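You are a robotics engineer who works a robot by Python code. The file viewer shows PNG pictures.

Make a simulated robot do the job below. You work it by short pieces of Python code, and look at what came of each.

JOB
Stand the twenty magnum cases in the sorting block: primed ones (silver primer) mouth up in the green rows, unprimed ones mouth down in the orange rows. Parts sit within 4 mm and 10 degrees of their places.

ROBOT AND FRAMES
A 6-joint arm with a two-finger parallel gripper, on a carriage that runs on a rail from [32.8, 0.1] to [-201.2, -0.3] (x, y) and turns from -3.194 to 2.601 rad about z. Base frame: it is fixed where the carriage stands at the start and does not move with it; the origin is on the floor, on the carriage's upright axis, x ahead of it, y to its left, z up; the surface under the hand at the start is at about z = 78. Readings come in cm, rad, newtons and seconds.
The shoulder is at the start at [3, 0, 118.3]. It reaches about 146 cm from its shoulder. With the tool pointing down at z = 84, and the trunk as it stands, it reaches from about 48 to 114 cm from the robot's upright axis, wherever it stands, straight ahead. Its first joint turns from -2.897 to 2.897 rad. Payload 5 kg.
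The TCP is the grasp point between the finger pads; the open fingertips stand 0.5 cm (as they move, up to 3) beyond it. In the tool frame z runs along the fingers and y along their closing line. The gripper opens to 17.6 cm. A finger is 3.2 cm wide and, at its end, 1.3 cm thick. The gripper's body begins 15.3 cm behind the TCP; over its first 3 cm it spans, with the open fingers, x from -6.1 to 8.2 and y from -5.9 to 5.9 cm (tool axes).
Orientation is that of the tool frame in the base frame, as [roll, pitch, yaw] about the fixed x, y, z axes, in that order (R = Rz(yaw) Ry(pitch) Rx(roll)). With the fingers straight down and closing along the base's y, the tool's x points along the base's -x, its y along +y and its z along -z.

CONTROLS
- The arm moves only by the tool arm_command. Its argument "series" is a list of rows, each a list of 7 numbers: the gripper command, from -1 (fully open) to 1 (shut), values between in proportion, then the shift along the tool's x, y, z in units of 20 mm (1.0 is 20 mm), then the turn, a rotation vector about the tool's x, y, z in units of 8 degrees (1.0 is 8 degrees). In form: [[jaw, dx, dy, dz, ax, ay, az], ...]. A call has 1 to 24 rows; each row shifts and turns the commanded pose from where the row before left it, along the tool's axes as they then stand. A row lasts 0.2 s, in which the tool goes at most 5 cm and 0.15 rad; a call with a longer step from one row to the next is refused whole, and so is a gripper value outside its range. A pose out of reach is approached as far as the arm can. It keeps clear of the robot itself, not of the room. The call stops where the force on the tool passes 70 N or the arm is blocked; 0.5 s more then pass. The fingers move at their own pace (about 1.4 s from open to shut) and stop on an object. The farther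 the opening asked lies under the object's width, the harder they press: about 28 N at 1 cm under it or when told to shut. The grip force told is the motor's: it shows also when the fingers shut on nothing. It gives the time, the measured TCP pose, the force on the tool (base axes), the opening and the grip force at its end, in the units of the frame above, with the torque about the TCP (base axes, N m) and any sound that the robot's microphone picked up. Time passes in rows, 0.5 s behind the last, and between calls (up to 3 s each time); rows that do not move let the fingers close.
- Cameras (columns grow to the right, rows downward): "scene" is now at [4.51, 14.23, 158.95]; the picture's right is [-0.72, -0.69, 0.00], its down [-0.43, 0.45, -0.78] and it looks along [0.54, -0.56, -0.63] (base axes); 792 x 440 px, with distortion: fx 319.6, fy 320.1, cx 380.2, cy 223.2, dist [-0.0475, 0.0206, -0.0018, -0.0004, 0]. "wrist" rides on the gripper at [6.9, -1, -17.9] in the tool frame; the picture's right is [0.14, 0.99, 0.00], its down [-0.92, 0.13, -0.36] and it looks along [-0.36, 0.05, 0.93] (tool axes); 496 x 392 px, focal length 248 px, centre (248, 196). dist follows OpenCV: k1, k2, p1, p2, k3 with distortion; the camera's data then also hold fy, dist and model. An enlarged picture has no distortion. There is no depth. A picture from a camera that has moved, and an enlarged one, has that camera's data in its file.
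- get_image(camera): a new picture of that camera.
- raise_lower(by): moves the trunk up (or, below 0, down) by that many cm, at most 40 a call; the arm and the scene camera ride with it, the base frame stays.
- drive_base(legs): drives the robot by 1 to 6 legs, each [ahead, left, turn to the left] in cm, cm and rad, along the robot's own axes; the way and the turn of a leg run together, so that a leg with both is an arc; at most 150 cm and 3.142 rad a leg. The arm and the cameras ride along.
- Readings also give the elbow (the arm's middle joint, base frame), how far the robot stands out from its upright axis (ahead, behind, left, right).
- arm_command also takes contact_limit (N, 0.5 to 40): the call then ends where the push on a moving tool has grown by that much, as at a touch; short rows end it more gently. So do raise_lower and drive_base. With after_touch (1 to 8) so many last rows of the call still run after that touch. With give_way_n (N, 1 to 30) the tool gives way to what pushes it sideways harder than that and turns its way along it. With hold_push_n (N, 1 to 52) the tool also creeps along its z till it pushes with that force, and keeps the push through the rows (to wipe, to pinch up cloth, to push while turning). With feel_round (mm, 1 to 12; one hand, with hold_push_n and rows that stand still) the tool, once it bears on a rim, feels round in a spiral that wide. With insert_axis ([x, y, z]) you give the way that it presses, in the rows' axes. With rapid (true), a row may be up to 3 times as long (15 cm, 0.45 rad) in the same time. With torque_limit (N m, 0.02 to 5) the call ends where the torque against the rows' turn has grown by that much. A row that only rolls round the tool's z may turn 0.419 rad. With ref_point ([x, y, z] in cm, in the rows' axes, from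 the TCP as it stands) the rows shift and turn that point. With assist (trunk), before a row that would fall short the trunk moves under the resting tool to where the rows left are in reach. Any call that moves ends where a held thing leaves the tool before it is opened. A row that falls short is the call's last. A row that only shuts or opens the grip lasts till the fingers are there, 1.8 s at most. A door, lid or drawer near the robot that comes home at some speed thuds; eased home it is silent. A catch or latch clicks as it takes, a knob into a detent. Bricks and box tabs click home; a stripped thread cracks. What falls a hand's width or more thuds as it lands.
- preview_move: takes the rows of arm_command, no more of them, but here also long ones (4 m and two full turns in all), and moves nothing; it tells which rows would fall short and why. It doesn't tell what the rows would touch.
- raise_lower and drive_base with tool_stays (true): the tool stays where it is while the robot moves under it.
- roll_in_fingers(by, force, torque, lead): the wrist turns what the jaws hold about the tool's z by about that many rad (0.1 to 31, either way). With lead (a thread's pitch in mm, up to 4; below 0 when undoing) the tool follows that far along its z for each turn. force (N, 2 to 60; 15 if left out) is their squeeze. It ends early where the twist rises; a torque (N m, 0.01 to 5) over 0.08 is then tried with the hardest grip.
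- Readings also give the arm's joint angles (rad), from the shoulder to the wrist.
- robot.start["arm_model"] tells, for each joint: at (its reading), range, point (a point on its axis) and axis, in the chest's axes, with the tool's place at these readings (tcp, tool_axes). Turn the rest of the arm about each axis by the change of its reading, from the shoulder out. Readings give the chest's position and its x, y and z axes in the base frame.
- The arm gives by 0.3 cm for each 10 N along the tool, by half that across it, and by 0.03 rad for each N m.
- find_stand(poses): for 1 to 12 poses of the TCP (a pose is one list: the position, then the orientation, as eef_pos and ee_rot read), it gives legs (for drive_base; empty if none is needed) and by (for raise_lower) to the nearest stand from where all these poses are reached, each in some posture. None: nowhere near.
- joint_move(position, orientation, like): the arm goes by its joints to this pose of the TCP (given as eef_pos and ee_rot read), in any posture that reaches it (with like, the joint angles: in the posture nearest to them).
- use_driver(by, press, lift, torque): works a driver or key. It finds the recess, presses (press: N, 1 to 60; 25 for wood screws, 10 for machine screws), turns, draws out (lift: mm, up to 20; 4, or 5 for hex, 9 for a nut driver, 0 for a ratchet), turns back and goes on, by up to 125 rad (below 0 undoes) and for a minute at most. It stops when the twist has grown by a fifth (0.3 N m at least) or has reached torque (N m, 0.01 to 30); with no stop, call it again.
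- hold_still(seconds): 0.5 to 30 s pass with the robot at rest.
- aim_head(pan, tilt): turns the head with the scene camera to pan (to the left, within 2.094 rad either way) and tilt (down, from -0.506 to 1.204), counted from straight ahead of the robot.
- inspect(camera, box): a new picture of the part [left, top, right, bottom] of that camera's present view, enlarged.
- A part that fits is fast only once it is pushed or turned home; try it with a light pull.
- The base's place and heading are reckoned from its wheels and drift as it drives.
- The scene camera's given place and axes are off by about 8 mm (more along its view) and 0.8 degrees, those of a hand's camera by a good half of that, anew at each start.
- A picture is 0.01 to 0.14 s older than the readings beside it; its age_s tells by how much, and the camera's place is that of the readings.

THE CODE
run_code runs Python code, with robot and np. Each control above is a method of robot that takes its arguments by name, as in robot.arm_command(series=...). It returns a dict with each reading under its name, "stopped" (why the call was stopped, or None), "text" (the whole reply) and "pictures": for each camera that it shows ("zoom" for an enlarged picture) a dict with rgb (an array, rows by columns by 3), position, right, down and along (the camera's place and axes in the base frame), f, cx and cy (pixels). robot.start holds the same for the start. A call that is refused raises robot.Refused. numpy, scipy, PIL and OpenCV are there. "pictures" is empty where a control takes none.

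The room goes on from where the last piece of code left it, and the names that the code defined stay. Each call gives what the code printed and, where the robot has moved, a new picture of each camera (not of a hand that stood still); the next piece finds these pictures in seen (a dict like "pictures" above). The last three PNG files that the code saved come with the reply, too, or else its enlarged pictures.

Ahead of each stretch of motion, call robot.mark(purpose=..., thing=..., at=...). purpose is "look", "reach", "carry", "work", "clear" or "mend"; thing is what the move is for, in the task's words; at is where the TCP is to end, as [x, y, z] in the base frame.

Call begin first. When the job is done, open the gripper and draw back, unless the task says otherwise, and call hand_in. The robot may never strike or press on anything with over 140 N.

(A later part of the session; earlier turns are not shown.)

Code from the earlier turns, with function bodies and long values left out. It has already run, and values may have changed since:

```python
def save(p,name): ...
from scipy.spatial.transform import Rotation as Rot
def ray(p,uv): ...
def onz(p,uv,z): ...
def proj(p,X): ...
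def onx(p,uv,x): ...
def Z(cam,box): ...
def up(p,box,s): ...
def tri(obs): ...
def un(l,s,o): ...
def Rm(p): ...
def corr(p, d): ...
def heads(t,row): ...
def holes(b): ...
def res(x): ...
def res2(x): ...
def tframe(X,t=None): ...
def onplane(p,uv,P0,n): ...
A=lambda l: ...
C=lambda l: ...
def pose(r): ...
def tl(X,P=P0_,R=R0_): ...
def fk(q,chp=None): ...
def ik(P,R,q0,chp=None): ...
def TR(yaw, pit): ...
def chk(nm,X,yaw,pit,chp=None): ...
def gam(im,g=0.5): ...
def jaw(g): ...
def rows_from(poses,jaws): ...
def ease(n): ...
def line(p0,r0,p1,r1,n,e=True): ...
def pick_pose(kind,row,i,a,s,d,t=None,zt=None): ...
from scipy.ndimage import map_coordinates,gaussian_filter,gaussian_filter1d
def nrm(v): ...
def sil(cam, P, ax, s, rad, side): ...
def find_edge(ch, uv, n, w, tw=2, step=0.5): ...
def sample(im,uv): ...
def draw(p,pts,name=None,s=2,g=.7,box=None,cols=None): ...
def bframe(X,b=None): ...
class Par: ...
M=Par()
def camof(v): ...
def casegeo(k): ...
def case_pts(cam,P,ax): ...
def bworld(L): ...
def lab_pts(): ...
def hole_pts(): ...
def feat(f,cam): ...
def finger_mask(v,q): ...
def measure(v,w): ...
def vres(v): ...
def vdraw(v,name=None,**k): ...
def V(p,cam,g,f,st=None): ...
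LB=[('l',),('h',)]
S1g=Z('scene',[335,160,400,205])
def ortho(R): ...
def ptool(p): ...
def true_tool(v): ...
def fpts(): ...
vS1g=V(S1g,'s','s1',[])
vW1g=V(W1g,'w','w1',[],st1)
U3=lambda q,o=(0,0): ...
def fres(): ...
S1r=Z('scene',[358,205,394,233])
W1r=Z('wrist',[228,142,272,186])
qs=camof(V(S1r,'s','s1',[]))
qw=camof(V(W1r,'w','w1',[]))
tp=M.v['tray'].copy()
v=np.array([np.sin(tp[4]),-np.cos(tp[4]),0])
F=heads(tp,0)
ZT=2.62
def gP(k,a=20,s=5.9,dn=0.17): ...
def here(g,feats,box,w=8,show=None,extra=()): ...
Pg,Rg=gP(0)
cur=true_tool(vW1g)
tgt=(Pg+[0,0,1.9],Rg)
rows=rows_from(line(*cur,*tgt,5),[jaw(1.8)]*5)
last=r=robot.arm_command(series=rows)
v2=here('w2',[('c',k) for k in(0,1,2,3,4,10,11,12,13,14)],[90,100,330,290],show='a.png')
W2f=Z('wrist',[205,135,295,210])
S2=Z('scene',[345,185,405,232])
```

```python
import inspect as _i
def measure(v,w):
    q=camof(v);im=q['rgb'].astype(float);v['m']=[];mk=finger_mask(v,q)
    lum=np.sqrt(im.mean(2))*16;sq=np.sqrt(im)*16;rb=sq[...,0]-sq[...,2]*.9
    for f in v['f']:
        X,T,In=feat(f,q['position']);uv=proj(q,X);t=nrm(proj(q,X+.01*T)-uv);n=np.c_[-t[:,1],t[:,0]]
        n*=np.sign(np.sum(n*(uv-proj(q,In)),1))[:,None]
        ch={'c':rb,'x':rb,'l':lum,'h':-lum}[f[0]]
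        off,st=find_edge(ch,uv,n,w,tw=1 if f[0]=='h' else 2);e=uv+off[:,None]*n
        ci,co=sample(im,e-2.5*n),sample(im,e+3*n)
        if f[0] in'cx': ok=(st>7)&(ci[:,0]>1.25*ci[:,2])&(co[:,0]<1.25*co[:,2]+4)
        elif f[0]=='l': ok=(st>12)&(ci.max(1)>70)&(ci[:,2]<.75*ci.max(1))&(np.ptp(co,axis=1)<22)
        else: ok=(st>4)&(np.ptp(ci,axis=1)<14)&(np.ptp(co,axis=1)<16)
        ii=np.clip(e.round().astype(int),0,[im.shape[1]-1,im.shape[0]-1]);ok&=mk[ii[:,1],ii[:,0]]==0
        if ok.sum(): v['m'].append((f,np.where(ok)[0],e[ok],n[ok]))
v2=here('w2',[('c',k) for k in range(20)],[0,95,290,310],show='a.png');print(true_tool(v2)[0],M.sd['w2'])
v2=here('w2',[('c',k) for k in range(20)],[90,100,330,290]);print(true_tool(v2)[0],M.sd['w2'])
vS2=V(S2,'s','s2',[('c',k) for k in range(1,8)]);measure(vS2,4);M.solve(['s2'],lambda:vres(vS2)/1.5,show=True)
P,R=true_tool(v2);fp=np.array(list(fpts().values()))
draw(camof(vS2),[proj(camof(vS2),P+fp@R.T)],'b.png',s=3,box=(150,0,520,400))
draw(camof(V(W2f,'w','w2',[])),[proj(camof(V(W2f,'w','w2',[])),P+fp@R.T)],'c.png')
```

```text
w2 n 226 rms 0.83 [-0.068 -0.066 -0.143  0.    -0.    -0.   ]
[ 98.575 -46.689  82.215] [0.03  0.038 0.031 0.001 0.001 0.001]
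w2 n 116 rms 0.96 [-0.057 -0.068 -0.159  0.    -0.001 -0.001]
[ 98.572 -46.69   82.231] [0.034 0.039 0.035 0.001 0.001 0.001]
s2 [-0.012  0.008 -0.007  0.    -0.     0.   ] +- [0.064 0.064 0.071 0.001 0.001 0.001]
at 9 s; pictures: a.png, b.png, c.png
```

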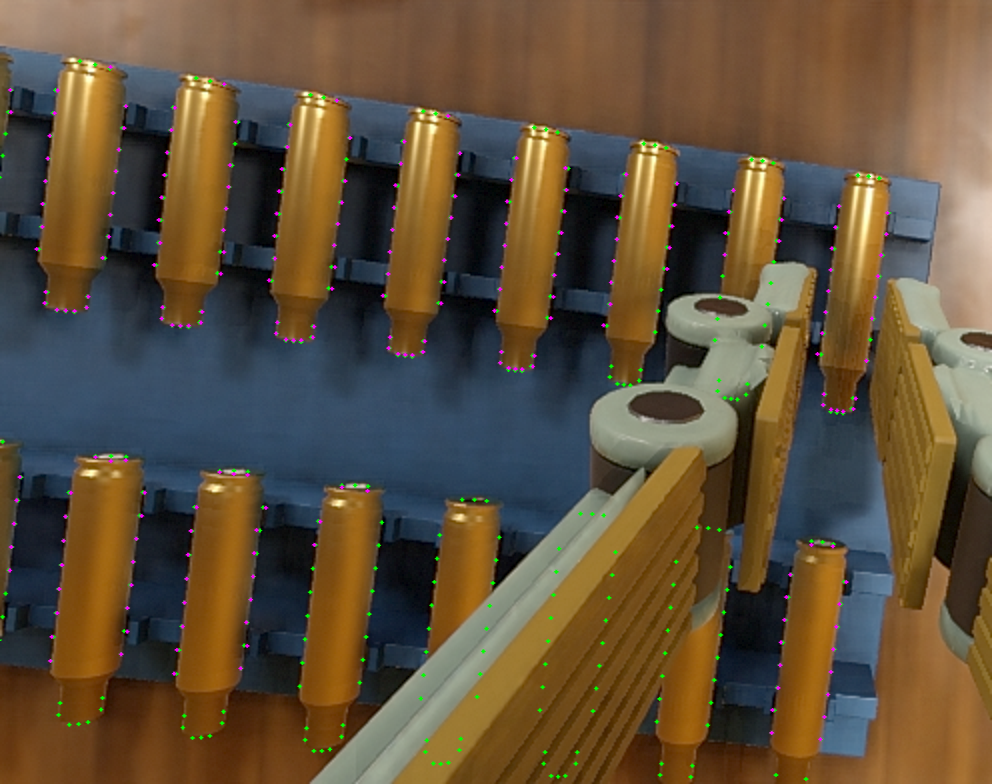

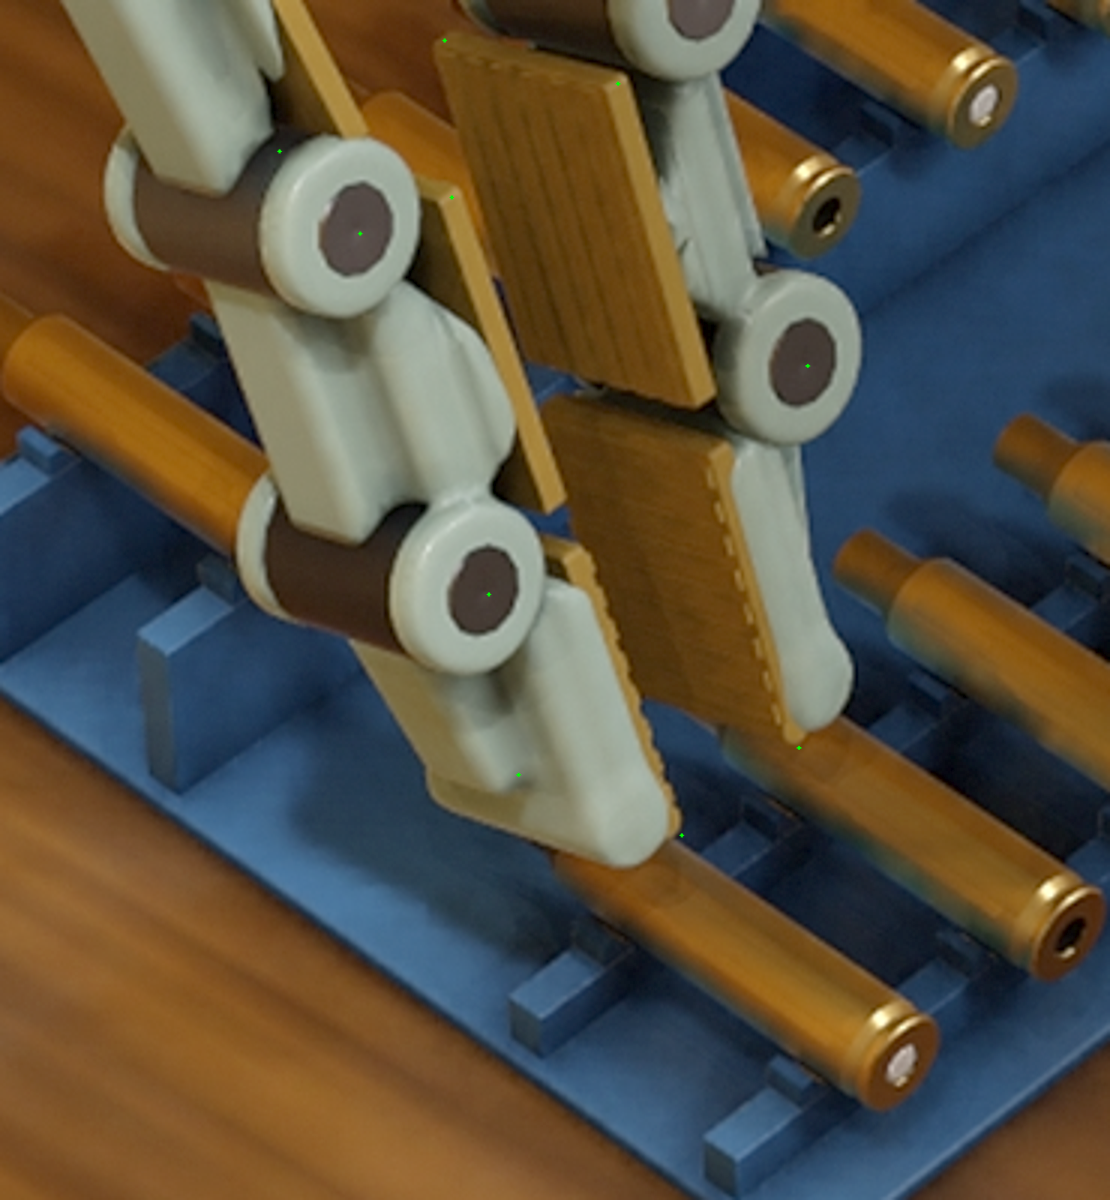

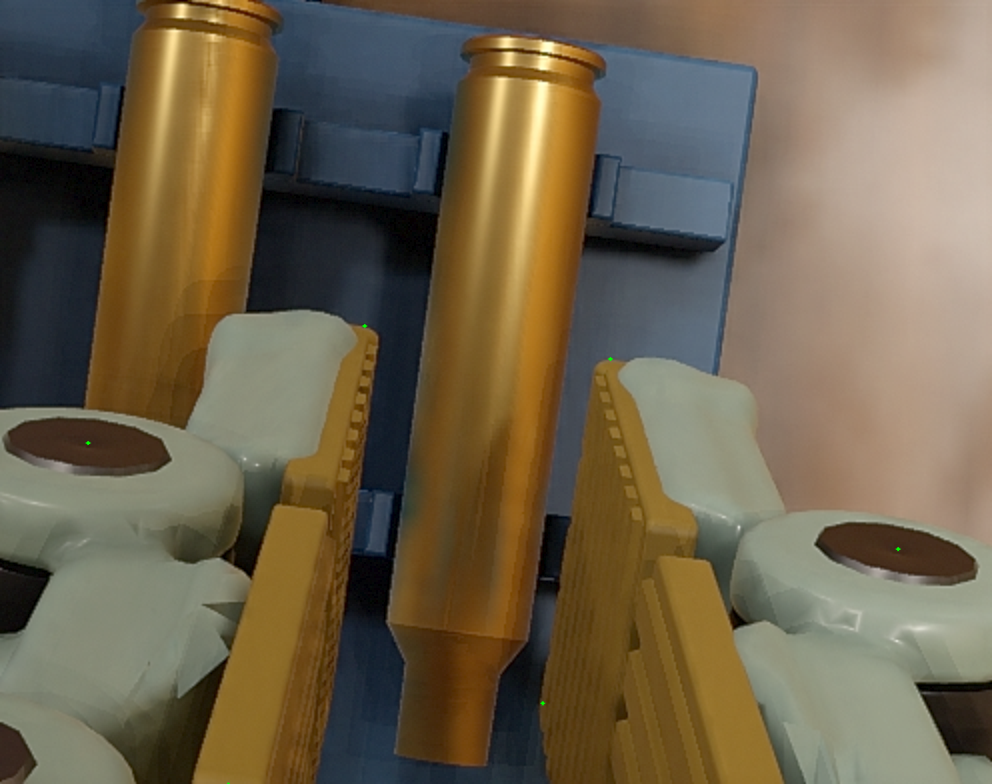

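```python
cur=true_tool(v2)
Pt=Pg+Rg[:,1]*0.03
ps=[cur,(Pt+[0,0,1.3],Rg),(Pt+[0,0,.7],Rg),(Pt+[0,0,.25],Rg),(Pt,Rg)]
last=r=robot.arm_command(series=rows_from(ps,[jaw(1.8)]*4),contact_limit=4);print(r['eef_pos'],r['ft_force'],r['finger_gap'],r['stopped'],r['time_s'])
v3=here('w3',[('c',k) for k in range(20)],[0,95,290,310]);P,R=true_tool(v3);print(Pt,ptool(v3['p'])[0],P,Rot.from_matrix(R@Rg.T).as_rotvec())
print('corner',tframe(P+R@[-1.6,0,ZT])-[0,0,tp[2]])
W3f=Z('wrist',[205,135,295,210]);save(gam(up(W3f,(0,0,496,392),2),.7),'b.png')
S3=Z('scene',[355,195,395,228]);save(gam(S3['rgb'],.7),'c.png')
```

```text
[98.75, -46.34, 80.11] [-0.5, 0.5, 0.2] 1.81 None 10.9
w3 n 200 rms 0.96 [-0.022 -0.081 -0.033  0.001 -0.    -0.002]
[ 98.651 -46.51   80.235] [ 98.817 -46.363  80.316] [ 98.726 -46.398  80.345] [ 0.005 -0.003 -0.004]
corner [[ 5.971 -0.161 -0.477]]
at 11 s; pictures: scene, wrist, b.png, c.png
```

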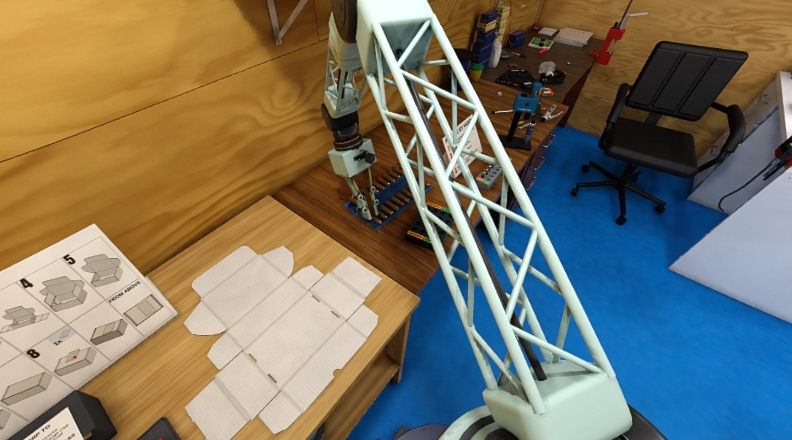

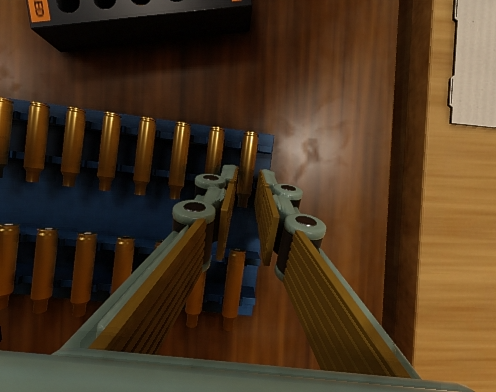

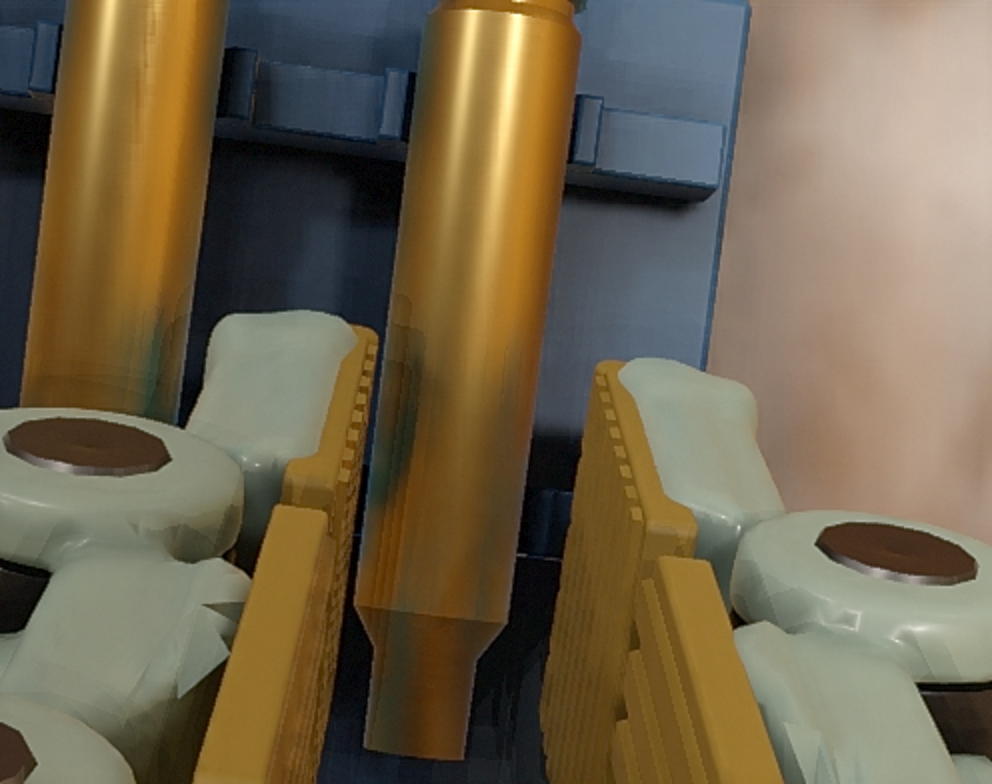

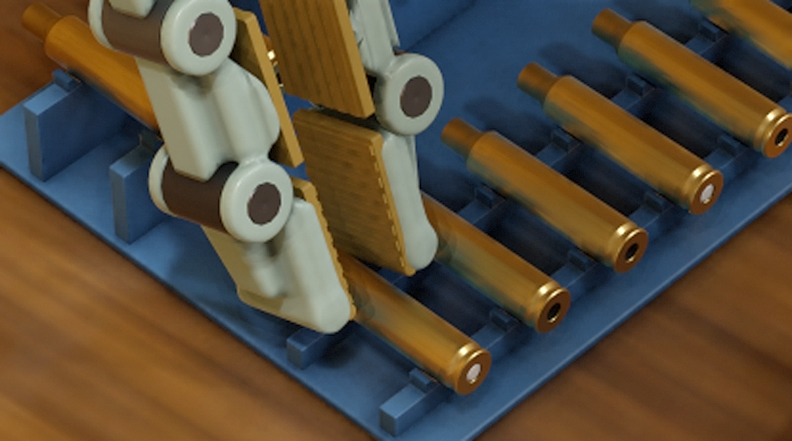

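```python
LOG=[]
cur=true_tool(v3);d=Pg-cur[0];print(d)
rows=rows_from([cur,(cur[0]+d*[.5,.85,1],cur[1])],[jaw(1.8)])+[[jaw(1.8),0,0,0,0,0,0],[1,0,0,0,0,0,0]]
last=r=robot.arm_command(series=rows);print(r['eef_pos'],r['ft_force'],r['finger_gap'],r['grasp_force'],r['stopped'],r['time_s'])
v4=here('w4',[('c',k) for k in range(1,20)],[0,95,290,310],show='a.png');P,R=true_tool(v4);print(Pg,ptool(v4['p'])[0],P,Rot.from_matrix(R@Rg.T).as_rotvec())
print('corner',tframe(P+R@[-1.6,0,ZT])-[0,0,tp[2]])
W4f=Z('wrist',[200,120,300,210]);save(gam(up(W4f,(0,0,496,392),2),.7),'b.png')
S4=Z('scene',[355,195,395,228]);save(gam(S4['rgb'],.7),'c.png')
```

```text
[-0.077 -0.142 -0.11 ]
[98.64, -46.52, 79.95] [-0.4, 0.5, -0.3] 1.32 27.9 None 11.7
w4 n 187 rms 0.97 [-0.01  -0.164 -0.141  0.001 -0.    -0.001]
[ 98.649 -46.54   80.235] [ 98.876 -46.475  80.085] [ 98.693 -46.502  80.219] [ 0.004 -0.002 -0.004]
corner [[ 5.947 -0.05  -0.603]]
at 12 s; pictures: scene, wrist, a.png, b.png, c.png
```

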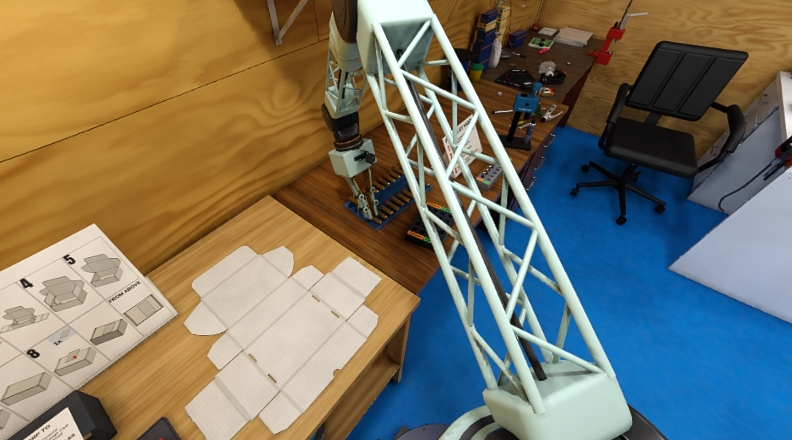

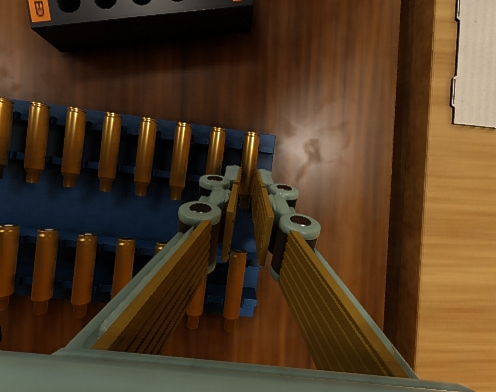

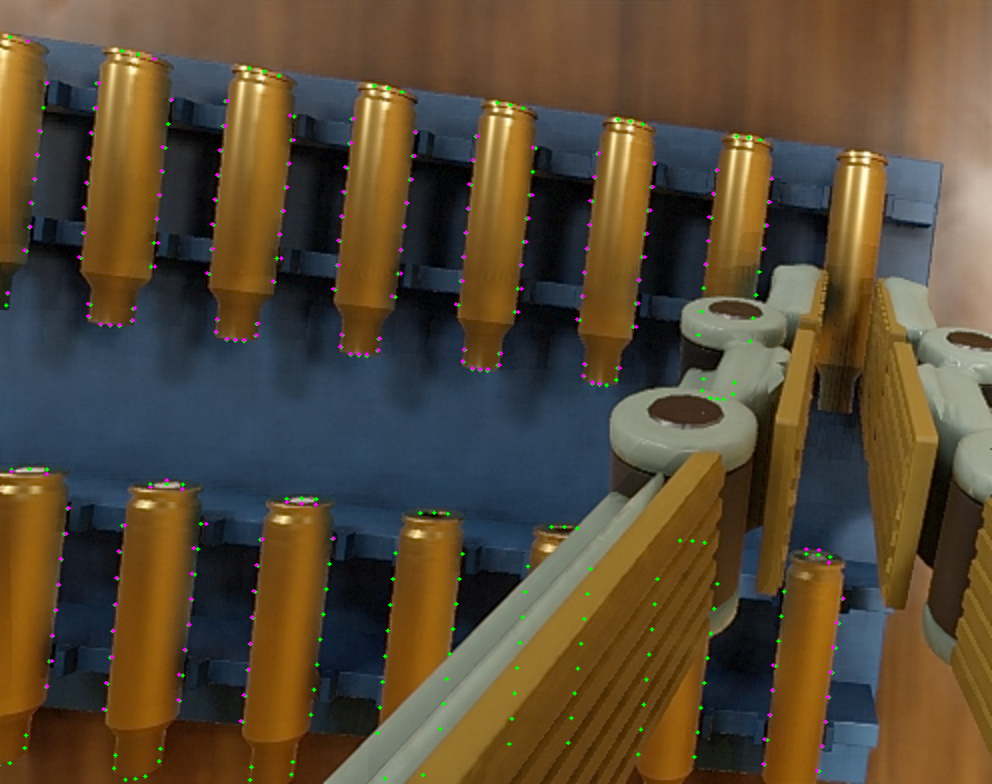

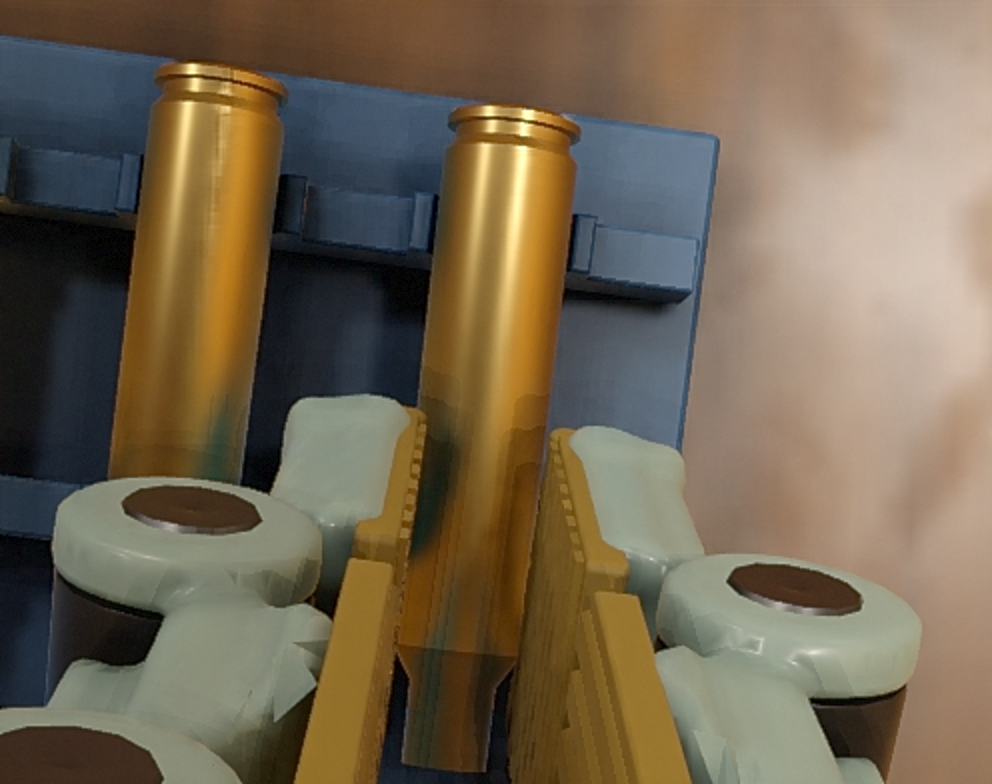

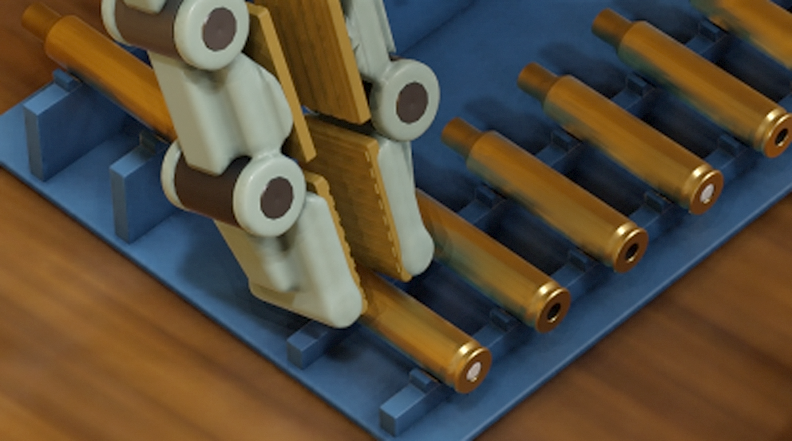

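```python
from math import comb
def bez(C_,t):
    C_=np.array(C_);n=len(C_)-1;return sum(comb(n,i)*((1-t)**(n-i)*t**i)[:,None]*C_[i] for i in range(n+1))
def sstep(x): x=np.clip(x,0,1);return x*x*(3-2*x)
def ik3(G,ref,q):
    q=q.copy()
    for _ in range(8):
        p,r,pts=fk(q);g=p+r@ref;e=G-g
        if np.linalg.norm(e)<1e-3: break
        J=np.zeros((3,3))
        for c,j in enumerate((0,1,3)):
            q2=q.copy();q2[j]+=1e-5;p2,r2,_=fk(q2);J[:,c]=(p2+r2@ref-g)/1e-5
        q[[0,1,3]]+=np.clip(np.linalg.solve(J.T@J+1e-2*np.eye(3),J.T@e),-.2,.2)
    return q
def transit(A,B,c0,c1,qs,ta=.15,tb=.82,wmax=.135,vmax=4.0,nmax=24):
    # A,B poses; c0,c1 lists of offsets of the fingertip that shape the start and the end
    ref=np.array([0,0,ZT]);G0=A[0]+A[1]@ref;G1=B[0]+B[1]@ref;t=np.linspace(0,1,81)
    Cp=[G0]+[G0+c for c in c0]+[G1+c for c in c1]+[G1];G=bez(Cp,t)
    qa,_=ik(bez(Cp,np.array([ta]))[0]-A[1]@ref,A[1],qs)
    pit=B[1][2,0]  # tool x pointing down = fingers pitched forward
    seed=np.array([.3,1.1,0,2.,-.7,-1.,0]) if pit<-.3 else np.array([0,1.1,0,1.3,-.2,1.1,-.3])
    qb,_=ik(bez(Cp,np.array([tb]))[0]-B[1]@ref,B[1],seed)
    x=np.clip((t-ta)/(tb-ta),0,1);w=.5*sstep(x)+.5*x;w=gaussian_filter1d(w,1.5,mode='nearest');w=(w-w[0])/(w[-1]-w[0])
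    Rs=[];q=qa.copy();Q=[]
    for g,ww in zip(G,w):
        if ww<1e-4: R=A[1]
        elif ww>1-1e-4: R=B[1]
        else:
            q[4:]=qa[4:]+(qb[4:]-qa[4:])*ww;q=ik3(g,ref,q);R=fk(q)[1];Q.append(q.copy())
            for Re,b_ in((A[1],1-sstep(ww/.12)),(B[1],1-sstep((1-ww)/.12))):
                R=R@Rot.from_rotvec(Rot.from_matrix(R.T@Re).as_rotvec()*b_).as_matrix() if b_>0 else R
        Rs.append(R)
    Rs=Rot.from_matrix(np.array(Rs));Ps=G-Rs.apply(ref)
    dp=np.linalg.norm(np.diff(Ps,axis=0),axis=1);dr=(Rs[:-1].inv()*Rs[1:]).magnitude()
    L=np.r_[0,np.cumsum(dp)];vl=np.minimum(vmax,np.minimum(np.sqrt(.5**2+2*.9*L),np.sqrt(.35**2+2*.7*(L[-1]-L))));vl=(vl[1:]+vl[:-1])/2
    dt=((dp/vl)**4+(dr/wmax)**4)**.25;T=np.r_[0,np.cumsum(dt)];n=min(nmax,int(np.ceil(T[-1])))
    tk=np.interp(np.linspace(0,T[-1],n+1),T,t)
    from scipy.spatial.transform import Slerp
    Rk=Slerp(t,Rs)(tk).as_matrix();Gk=bez(Cp,tk)
    ps=[(g-R@ref,R) for g,R in zip(Gk,Rk)];ps[0]=A;ps[-1]=B
    return ps,list(zip(Ps,Rs.as_matrix())),dict(T=round(T[-1],1),qa=qa.round(2),qb=qb.round(2))
def boxpts(lo,hi,st=.8):
    g=[np.linspace(l,h,max(2,int((h-l)/st)+2)) for l,h in zip(lo,hi)];X=np.stack(np.meshgrid(*g,indexing='ij'),-1).reshape(-1,3)
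    return X[np.any((X==lo)|(X==hi),1)]
def hand_pts(gap):
    g=gap/2;z=ZT;o={}
    f=np.r_[boxpts([-1.6,g,z-4.4],[1.6,g+1.3,z],.4),boxpts([-.7,g+1.3,z-4],[.7,g+2.1,z-1.4],.5),boxpts([-1.8,g+.3,z-10.6],[1.8,g+2.9,z-3.5])]
    pr=boxpts([-1.7,g+.6,z-18],[1.7,g+3.0,z-9.6]);pr[:,1]+=(z-9.6-pr[:,2])*.2;f=np.r_[f,pr]
    o['fing']=np.r_[f,f*[1,-1,1]];o['body']=np.r_[boxpts([-6.1,-5.9,-25],[4.5,5.9,-15.3],1.5),boxpts([-7,-7,-41],[7,7,-26],2.5)]
    o['cam']=boxpts([4,-3,-22],[9,1,-16.3],1.);return o
def dbox(X,lo,hi): d=np.maximum(np.array(lo)-X,X-np.array(hi));return np.linalg.norm(np.maximum(d,0),axis=1)+np.minimum(d.max(1),0)
filled={};left=set(range(20));HD=2.6
def clear(dense,gap,held=None,skip=(),zmin=None):
    hp=hand_pts(gap);tp=M.v['tray'];bp=M.v['blk'];H=holes(bp);out={}
    if held is not None:
        c,ax=held;e=np.cross(ax,[0,1,0]);hp['case']=np.array([c+ax*s_+(.69 if s_<5.4 else .42)*(np.cos(an)*e+np.sin(an)*np.array([0,1,0])) for s_ in(0,2,4,5.35,6.54) for an in np.arange(8)*np.pi/4])
    for k,(P,R) in enumerate(dense):
        for nm,X in hp.items():
            W=P+X@R.T;Bq=bframe(W,bp);Tq=tframe(W,tp)-[0,0,tp[2]]
            ds_={'block':dbox(Bq,[-1.8,-3.2,-3.3],[10.2,14.4,0]),'desk':dbox(W,[67.5,-200,0],[140,-30,tp[2]-1.6]),'bench':dbox(W,[68,-31,0],[140,100,79.5]),'wall':132-W[:,0],
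             'sign':dbox(W,[83,-101,70],[97,-82.5,90]),'shelf':dbox(W,[102,-200,138],[140,0,148])}
            for h in filled:
                d=np.c_[np.linalg.norm(W[:,:2]-H[h][:2],axis=1)-.7,W[:,2]-(bp[2]-HD+6.54)];ds_['h%d%d'%h]=np.linalg.norm(np.maximum(d,0),axis=1)+np.minimum(d.max(1),0)
            for rw in(0,1):
                zc=tp[3]-tp[2] if rw else 0
                ds_['rails%d'%rw]=np.minimum(dbox(Tq,[10*rw+.78,-2,-3],[10*rw+1.35,29,zc-.3]),dbox(Tq,[10*rw+4.17,-2,-3],[10*rw+4.75,29,zc-.3]))
            for c_ in left-set(skip):
                rw=c_//10;d=np.c_[np.hypot(Tq[:,1]-3*(c_%10),Tq[:,2]-(tp[3]-tp[2])*rw)-.68,np.abs(Tq[:,0]-10*rw-3.27)-3.27];ds_['c%d'%c_]=np.linalg.norm(np.maximum(d,0),axis=1)+np.minimum(d.max(1),0)
            for o,d in ds_.items():
                m=d.min()
                if m<out.get((nm,o),(9e9,))[0]: out[(nm,o)]=(round(float(m),2),k)
    return sorted([(v[0],k[0],k[1],v[1]) for k,v in out.items()])[:7]
def place_pose(kind,held,hole,h,yaw=None):
    c,ax=held;bp=M.v['blk'];yaw=bp[3]-np.pi/4 if yaw is None else yaw
    up_=ax if kind=='P' else -ax;low=c if kind=='P' else c+ax*6.54
    yb=np.array([-np.sin(yaw),np.cos(yaw),0]);yt=nrm(np.array([0,1,0])-up_*up_[1])
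    R=np.c_[yb,[0,0,1],np.cross(yb,[0,0,1])]@np.c_[yt,up_,np.cross(yt,up_)].T
    return holes(bp)[hole]+[0,0,h]-R@low,R
cur=true_tool(v4);c,u=casegeo(0);held=(cur[1].T@(c-cur[0]),cur[1].T@u);print(held)
left.discard(0)
tgt=place_pose('P',held,(1,4),1.2);UP=np.array([0,0,1.])
ps,dense,info=transit(cur,tgt,[UP*6,UP*11],[UP*8,UP*4],last['joint angles']);print(info,len(ps)-1,tgt[0])
print(clear(dense[2:],1.32,held))
rows=rows_from(ps,[1]*24);A_=np.array(rows);print(np.linalg.norm(A_[:,1:4],axis=1)*2,np.linalg.norm(A_[:,4:],axis=1)*np.radians(8))
print(np.array([p+R@[0,0,ZT] for p,R in ps]).round(1).T)
print(robot.preview_move(series=rows)['text'])
```

```text
(array([ 4.197, -0.073,  4.076]), array([-0.94 ,  0.004, -0.34 ]))
{'T': np.float64(18.6), 'qa': array([-0.16,  1.  ,  0.  ,  1.47, -0.17,  1.  , -0.33]), 'qb': array([ 0.42,  1.07,  0.  ,  2.47, -0.48, -1.58, -0.19])} 19 [ 76.732 -60.563  85.785]
[(0.39, 'case', 'rails0', 0), (0.42, 'fing', 'c1', 0), (0.82, 'fing', 'rails0', 0), (1.2, 'case', 'block', 78), (1.65, 'case', 'desk', 0), (1.73, 'fing', 'desk', 0), (1.74, 'case', 'c1', 0)]
[0.928 1.773 2.619 1.891 1.746 2.107 2.126 2.15  2.164 2.157 2.125 2.068 1.983 1.887 1.444 1.64  1.979 1.339 0.682] [0.    0.    0.009 0.123 0.13  0.129 0.129 0.129 0.129 0.129 0.129 0.129 0.129 0.128 0.13  0.115 0.004 0.    0.   ]
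[[ 97.8  97.8  97.7  96.9  96.1  95.2  93.9  92.5  91.1  89.6  88.   86.5  84.9  83.5  82.1  81.   79.9  78.9  78.8  78.8]
 [-46.4 -46.4 -46.5 -47.1 -47.8 -48.6 -49.6 -50.7 -51.9 -53.1 -54.4 -55.7 -56.9 -58.1 -59.3 -60.1 -61.  -61.8 -62.  -62. ]
 [ 77.8  78.7  80.4  82.9  84.2  85.2  86.3  87.1  87.9  88.4  88.9  89.2  89.4  89.5  89.3  89.   88.4  86.9  85.6  84.9]]
every row is in reach
at 12 s; pictures: scene, wrist
```

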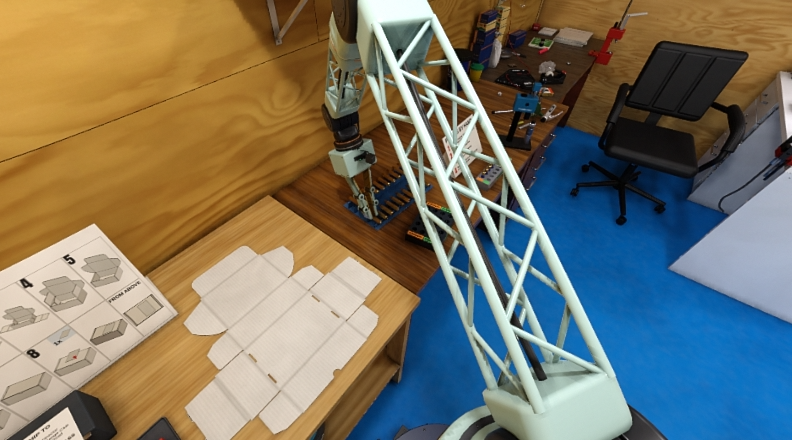

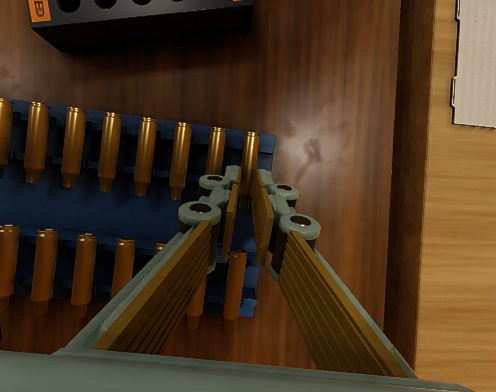

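```python
from scipy.spatial.transform import Slerp
def retime(dense,wmax=.14,vmax=4.0,nmax=24,v0=.5,v1=.35):
    ref=np.array([0,0,ZT]);Rs=Rot.from_matrix(np.array([d[1] for d in dense]));Ps=np.array([d[0] for d in dense]);t=np.arange(len(dense))
    dp=np.linalg.norm(np.diff(Ps,axis=0),axis=1);dr=(Rs[:-1].inv()*Rs[1:]).magnitude();mid=lambda a:(a[1:]+a[:-1])/2
    L=np.r_[0,np.cumsum(dp)];A_=np.r_[0,np.cumsum(dr)]
    vl=mid(np.minimum(vmax,np.minimum(np.sqrt(v0**2+2*.9*L),np.sqrt(v1**2+2*.7*(L[-1]-L)))))
    wl=mid(np.minimum(wmax,np.minimum(np.sqrt(.045**2+2*.05*A_),np.sqrt(.04**2+2*.045*(A_[-1]-A_)))))
    T=np.r_[0,np.cumsum(((dp/vl)**6+(dr/wl)**6)**(1/6))];n=min(nmax,int(np.ceil(T[-1])))
    tk=np.interp(np.linspace(0,T[-1],n+1),T,t);Rk=Slerp(t,Rs)(tk).as_matrix()
    Pk=np.stack([np.interp(tk,t,Ps[:,i]) for i in range(3)],1);ps=list(zip(Pk,Rk));ps[0]=dense[0];ps[-1]=dense[-1]
    return ps
ps=retime(dense);rows=rows_from(ps,[1]*24);A_=np.array(rows);print(np.linalg.norm(A_[:,1:4],axis=1)*2,np.linalg.norm(A_[:,4:],axis=1)*np.radians(8))
def brief(r): print(r['time_s'],'pos',r['eef_pos'],'F',r['ft_force'],'gap',r['finger_gap'],r['grasp_force'],'stop:',r['stopped'],'q',r['joint angles'],'chest',r['chest position'],{k:v for k,v in r.items() if 'sound' in k or 'hear' in k})
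robot.mark(purpose='carry',thing='primed magnum case',at=list(map(float,place_pose('P',held,(1,4),-2.5)[0])))
last=r=robot.arm_command(series=rows);print(r['text'])
p=Z('wrist',[120,60,380,260]);print(ptool(p)[0],tgt[0],Rot.from_matrix(ptool(p)[1]@tgt[1].T).as_rotvec());save(gam(up(p,(0,0,496,392),2),.6),'a.png')
S5=Z('scene',[395,190,475,260]);save(gam(S5['rgb'],.7),'b.png')
```

```text
[0.895 1.699 2.505 1.465 1.271 2.084 2.173 2.2   2.224 2.228 2.204 2.151 2.072 1.977 1.68  0.925 1.229 1.895 1.281 0.658] [0.    0.    0.004 0.07  0.114 0.133 0.133 0.133 0.133 0.133 0.133 0.133 0.133 0.133 0.13  0.099 0.058 0.002 0.    0.   ]
time_s: 13.9
eef_pos: [92.32, -50.0, 89.21]
ee_rot: [-2.993, 0.118, 3.044]
ft_force: [-2.8, 0.3, 1.7]
torque: [0.16, -0.32, 0.05]
finger_gap: 0.0
grasp_force: 21.4
joint angles: [-0.049, 0.75, 0.0, 1.962, -0.255, 0.26, -0.304]
elbow: [70.19, -30.58, 162.66]
joints allow a turn about the tool's z of: [3.316, -2.618]
trunk travel left (down, up): [-15.0, 20.0]
robot x, y, heading: [29.52, 0.18, -0.7]
stands out: [83.7, 203.1, 34.5, 173.9]
chest position: [29.82, 0.04, 118.25]
chest axes: [[0.7664, -0.6423, 0.0012], [0.6423, 0.7664, 0.0009], [-0.0015, 0.0001, 1.0]]
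head pan, tilt: [-0.201, 0.85]
stopped in row 9: the held thing left the tool; the commanded pose is now the measured one
[ 92.525 -50.112  89.377] [ 76.732 -60.563  85.785] [0.261 1.086 0.359]
at 14 s; pictures: scene, wrist, a.png, b.png
```

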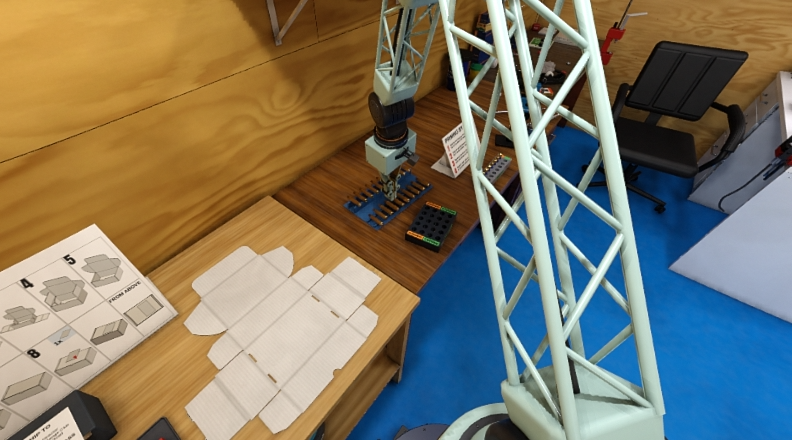

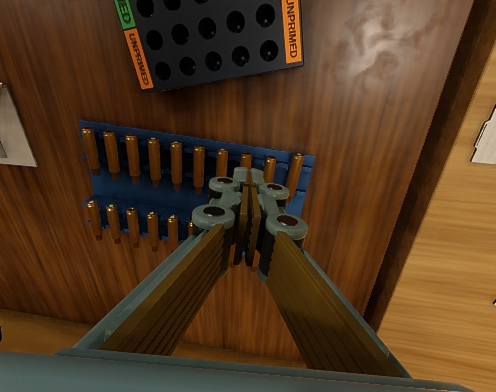

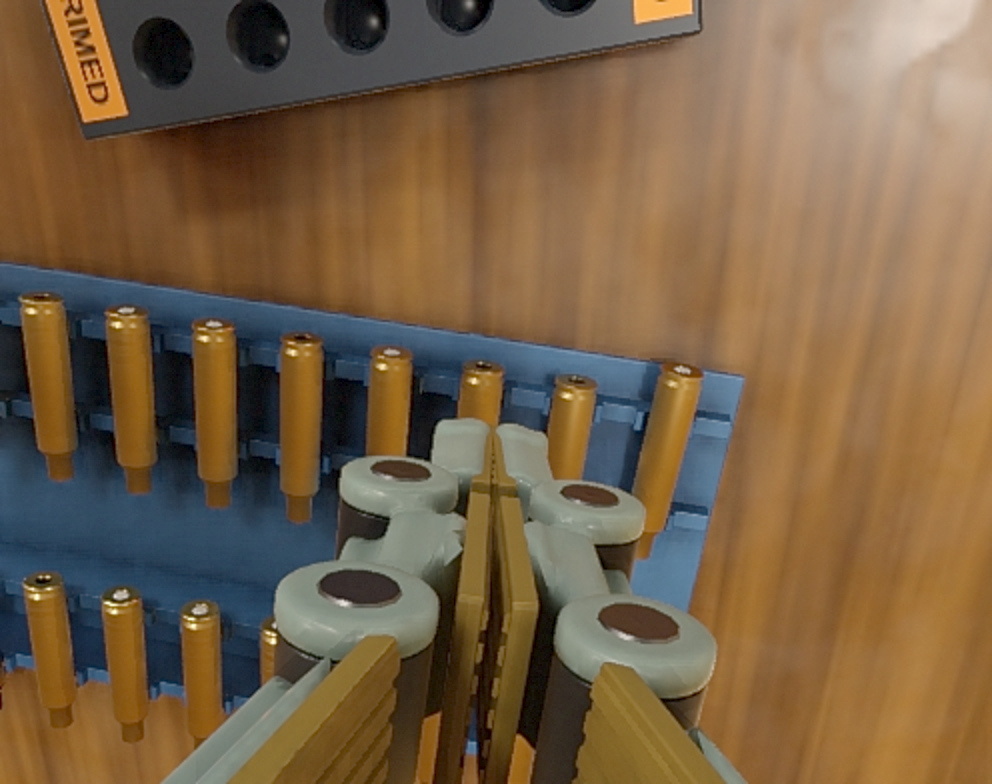

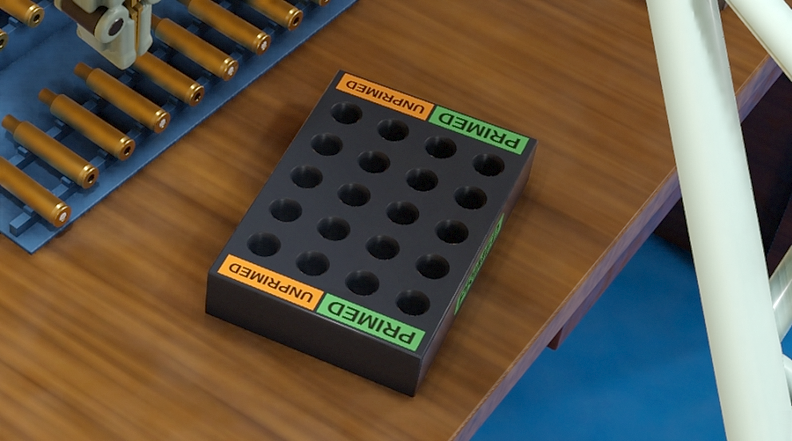

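```python
v5=here('w5',[('c',k) for k in range(1,20)]+LB,[70,20,330,260])
W5=Z('wrist',[260,140,325,205]);S5=Z('scene',[358,205,394,233])
vs=V(S5,'s','s5',[('c',1),('c',2)]);measure(vs,4);M.solve(['s5'],lambda:vres(vs)/1.5,show=True)
vs['f']=[('c',0),('c',1),('c',2)];vdraw(vs,'a.png',s=2,box=(150,0,650,441))
vw=V(W5,'w','w5',[('c',0),('c',1)]);vw['m']=[];vdraw(vw,'b.png')
Wc=Z('wrist',[205,155,295,235]);save(gam(up(Wc,(0,0,496,392),2),.6),'c.png')
print(true_tool(v5)[0])
```

```text
w5 n 342 rms 0.63 [-0.053  0.049  0.072 -0.     0.    -0.001]
s5 [-0.023 -0.006  0.012  0.    -0.     0.   ] +- [0.065 0.065 0.078 0.001 0.001 0.001]
[ 92.606 -50.163  89.344]
at 14 s; pictures: a.png, b.png, c.png
```

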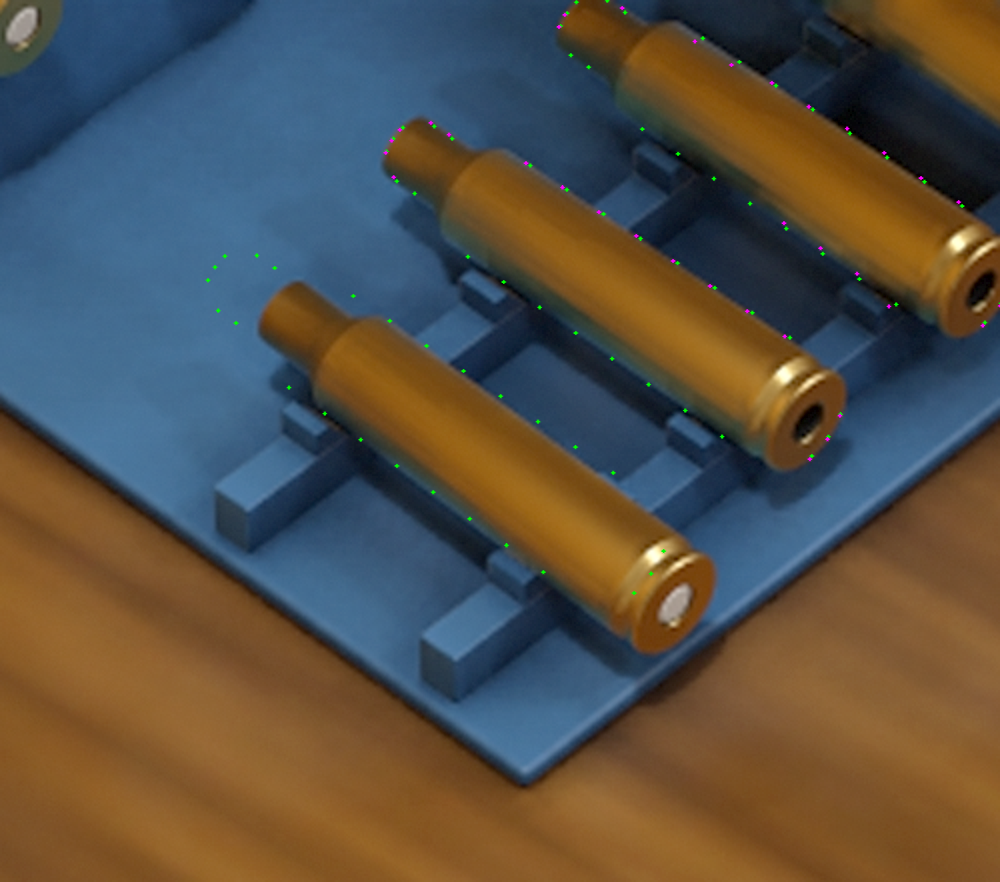

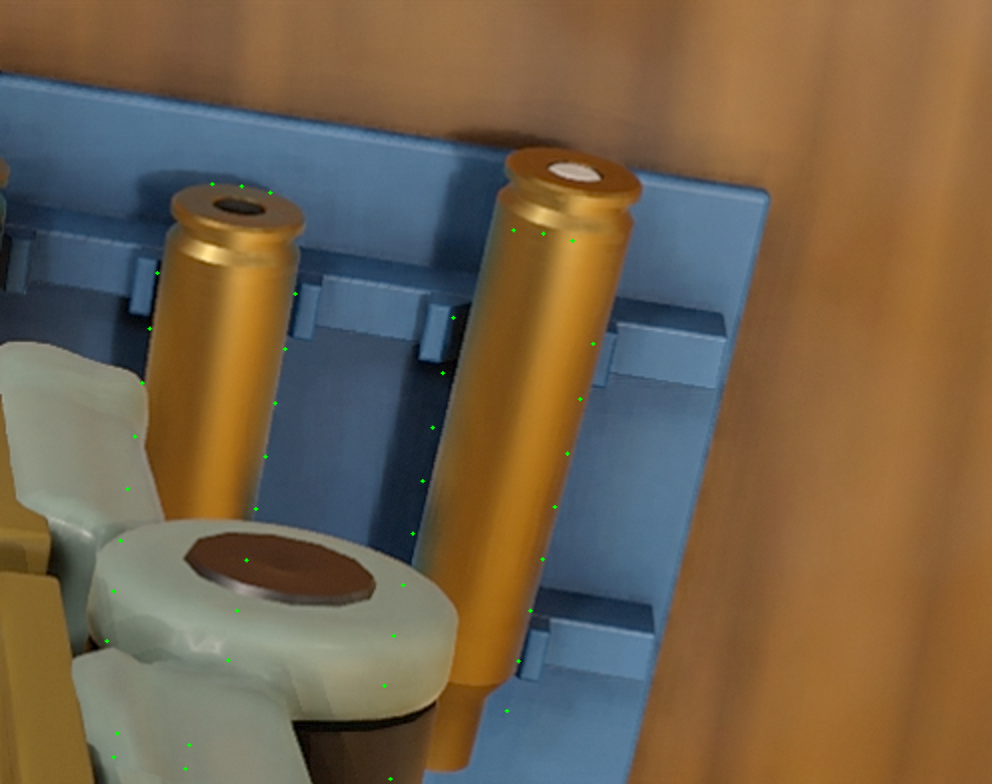

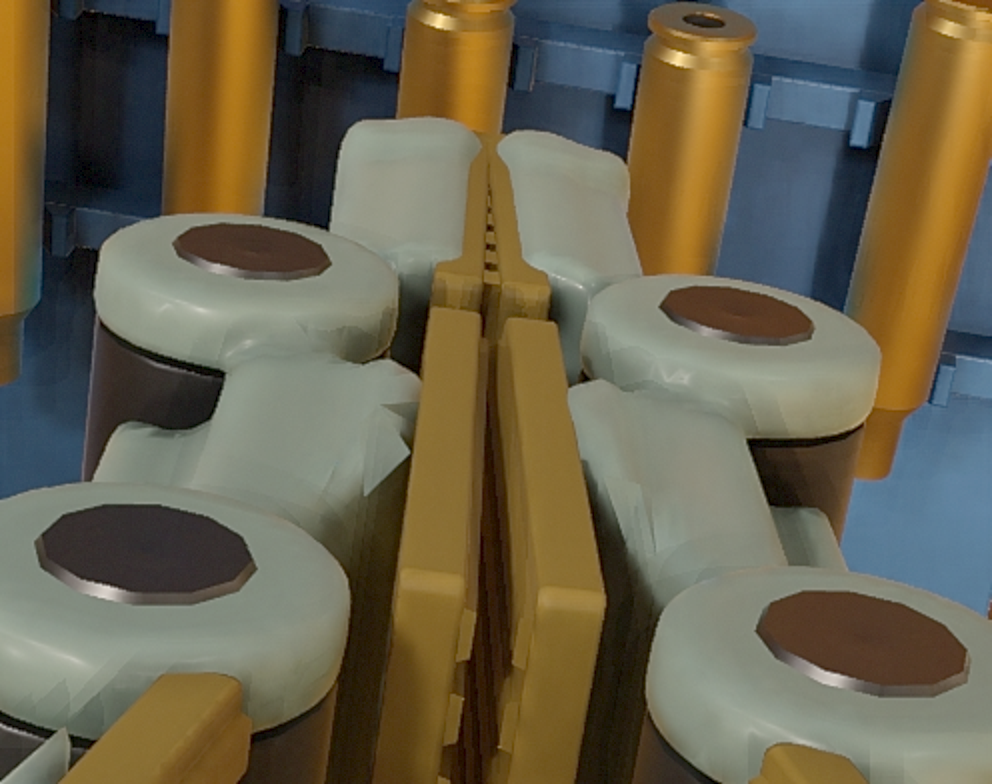

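```python
def freecase(key):
    def g(cam):
        x=M.v[key];ax=np.array([np.cos(x[3])*np.cos(x[4]),np.sin(x[3])*np.cos(x[4]),np.sin(x[4])]);return case_pts(cam,x[:3],ax)
    return g
def fcgeo(key): x=M.v[key];return x[:3].copy(),np.array([np.cos(x[3])*np.cos(x[4]),np.sin(x[3])*np.cos(x[4]),np.sin(x[4])])
hd,e=tri([(camof(vs),un([(676,604)],2,(150,0))[0]),(camof(vw),C([(573,172)])[0])]);print(tframe(hd)-[0,0,tp[2]],e)
mo,e=tri([(camof(vs),un([(282,309)],2,(150,0))[0]),(camof(vw),C([(433,757)])[0])]);print(tframe(mo)-[0,0,tp[2]],e,np.linalg.norm(mo-hd))
ax=nrm(mo-hd);M.add('c0',[*hd,np.arctan2(ax[1],ax[0]),np.arcsin(ax[2])],np.array([.3,.3,.3,.1,.1]))
vs['f']=[('x',freecase('c0'))];vw=V(W5,'w','w5',vs['f'],last);vw['tool']=ptool(W5)
for w in(8,4):
    measure(vs,w);measure(vw,w);M.solve(['c0'],lambda:np.r_[vres(vs),vres(vw)]/1.5,show=True)
c,ax=fcgeo('c0');print(tframe([c,c+ax*6.54])-[0,0,tp[2]])
vdraw(vs,'a.png',s=2,box=(150,0,650,441));vdraw(vw,'b.png')
# rib of the finger
P,R=true_tool(vW1g);q=camof(vS1g)
for xx in(.5,.6,.7,.8):
    print(xx,tl(onplane(q,[U3((697,1125),(150,0)),U3((640,1020),(150,0))],P+R[:,0]*xx,R[:,0]),P,R).round(2).tolist(),tl(onplane(q,[U3((612,1122),(150,0)),U3((512,968),(150,0))],P-R[:,0]*xx,R[:,0]),P,R).round(2).tolist())
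save(gam(up(S1g,(300,290,460,420),6),.8),'c.png')
```

```text
[[-0.89  -0.154  0.007]] [array([-0.6, -0.3]), array([-0.2, -0.8])]
[[5.672 0.007 0.082]] [array([-0.6, -0.5]), array([-0. , -0.9])] 6.564607564333545
c0 [ 92.487 -45.868  77.862  -0.113  -0.002] +- [0.021 0.016 0.035 0.005 0.009]
c0 [ 92.489 -45.86   77.855  -0.115  -0.   ] +- [0.021 0.015 0.034 0.005 0.009]
[[-0.902 -0.162  0.041]
 [ 5.634  0.044  0.038]]
0.5 [[0.5, 2.27, 1.27], [0.5, 2.56, -0.24]] [[-0.5, 2.66, 1.23], [-0.5, 3.28, -1.09]]
0.6 [[0.6, 2.33, 1.21], [0.6, 2.63, -0.3]] [[-0.6, 2.6, 1.3], [-0.6, 3.22, -1.03]]
0.7 [[0.7, 2.4, 1.15], [0.7, 2.69, -0.36]] [[-0.7, 2.53, 1.36], [-0.7, 3.15, -0.97]]
0.8 [[0.8, 2.47, 1.09], [0.8, 2.76, -0.41]] [[-0.8, 2.47, 1.42], [-0.8, 3.09, -0.92]]
at 14 s; pictures: a.png, b.png, c.png
```

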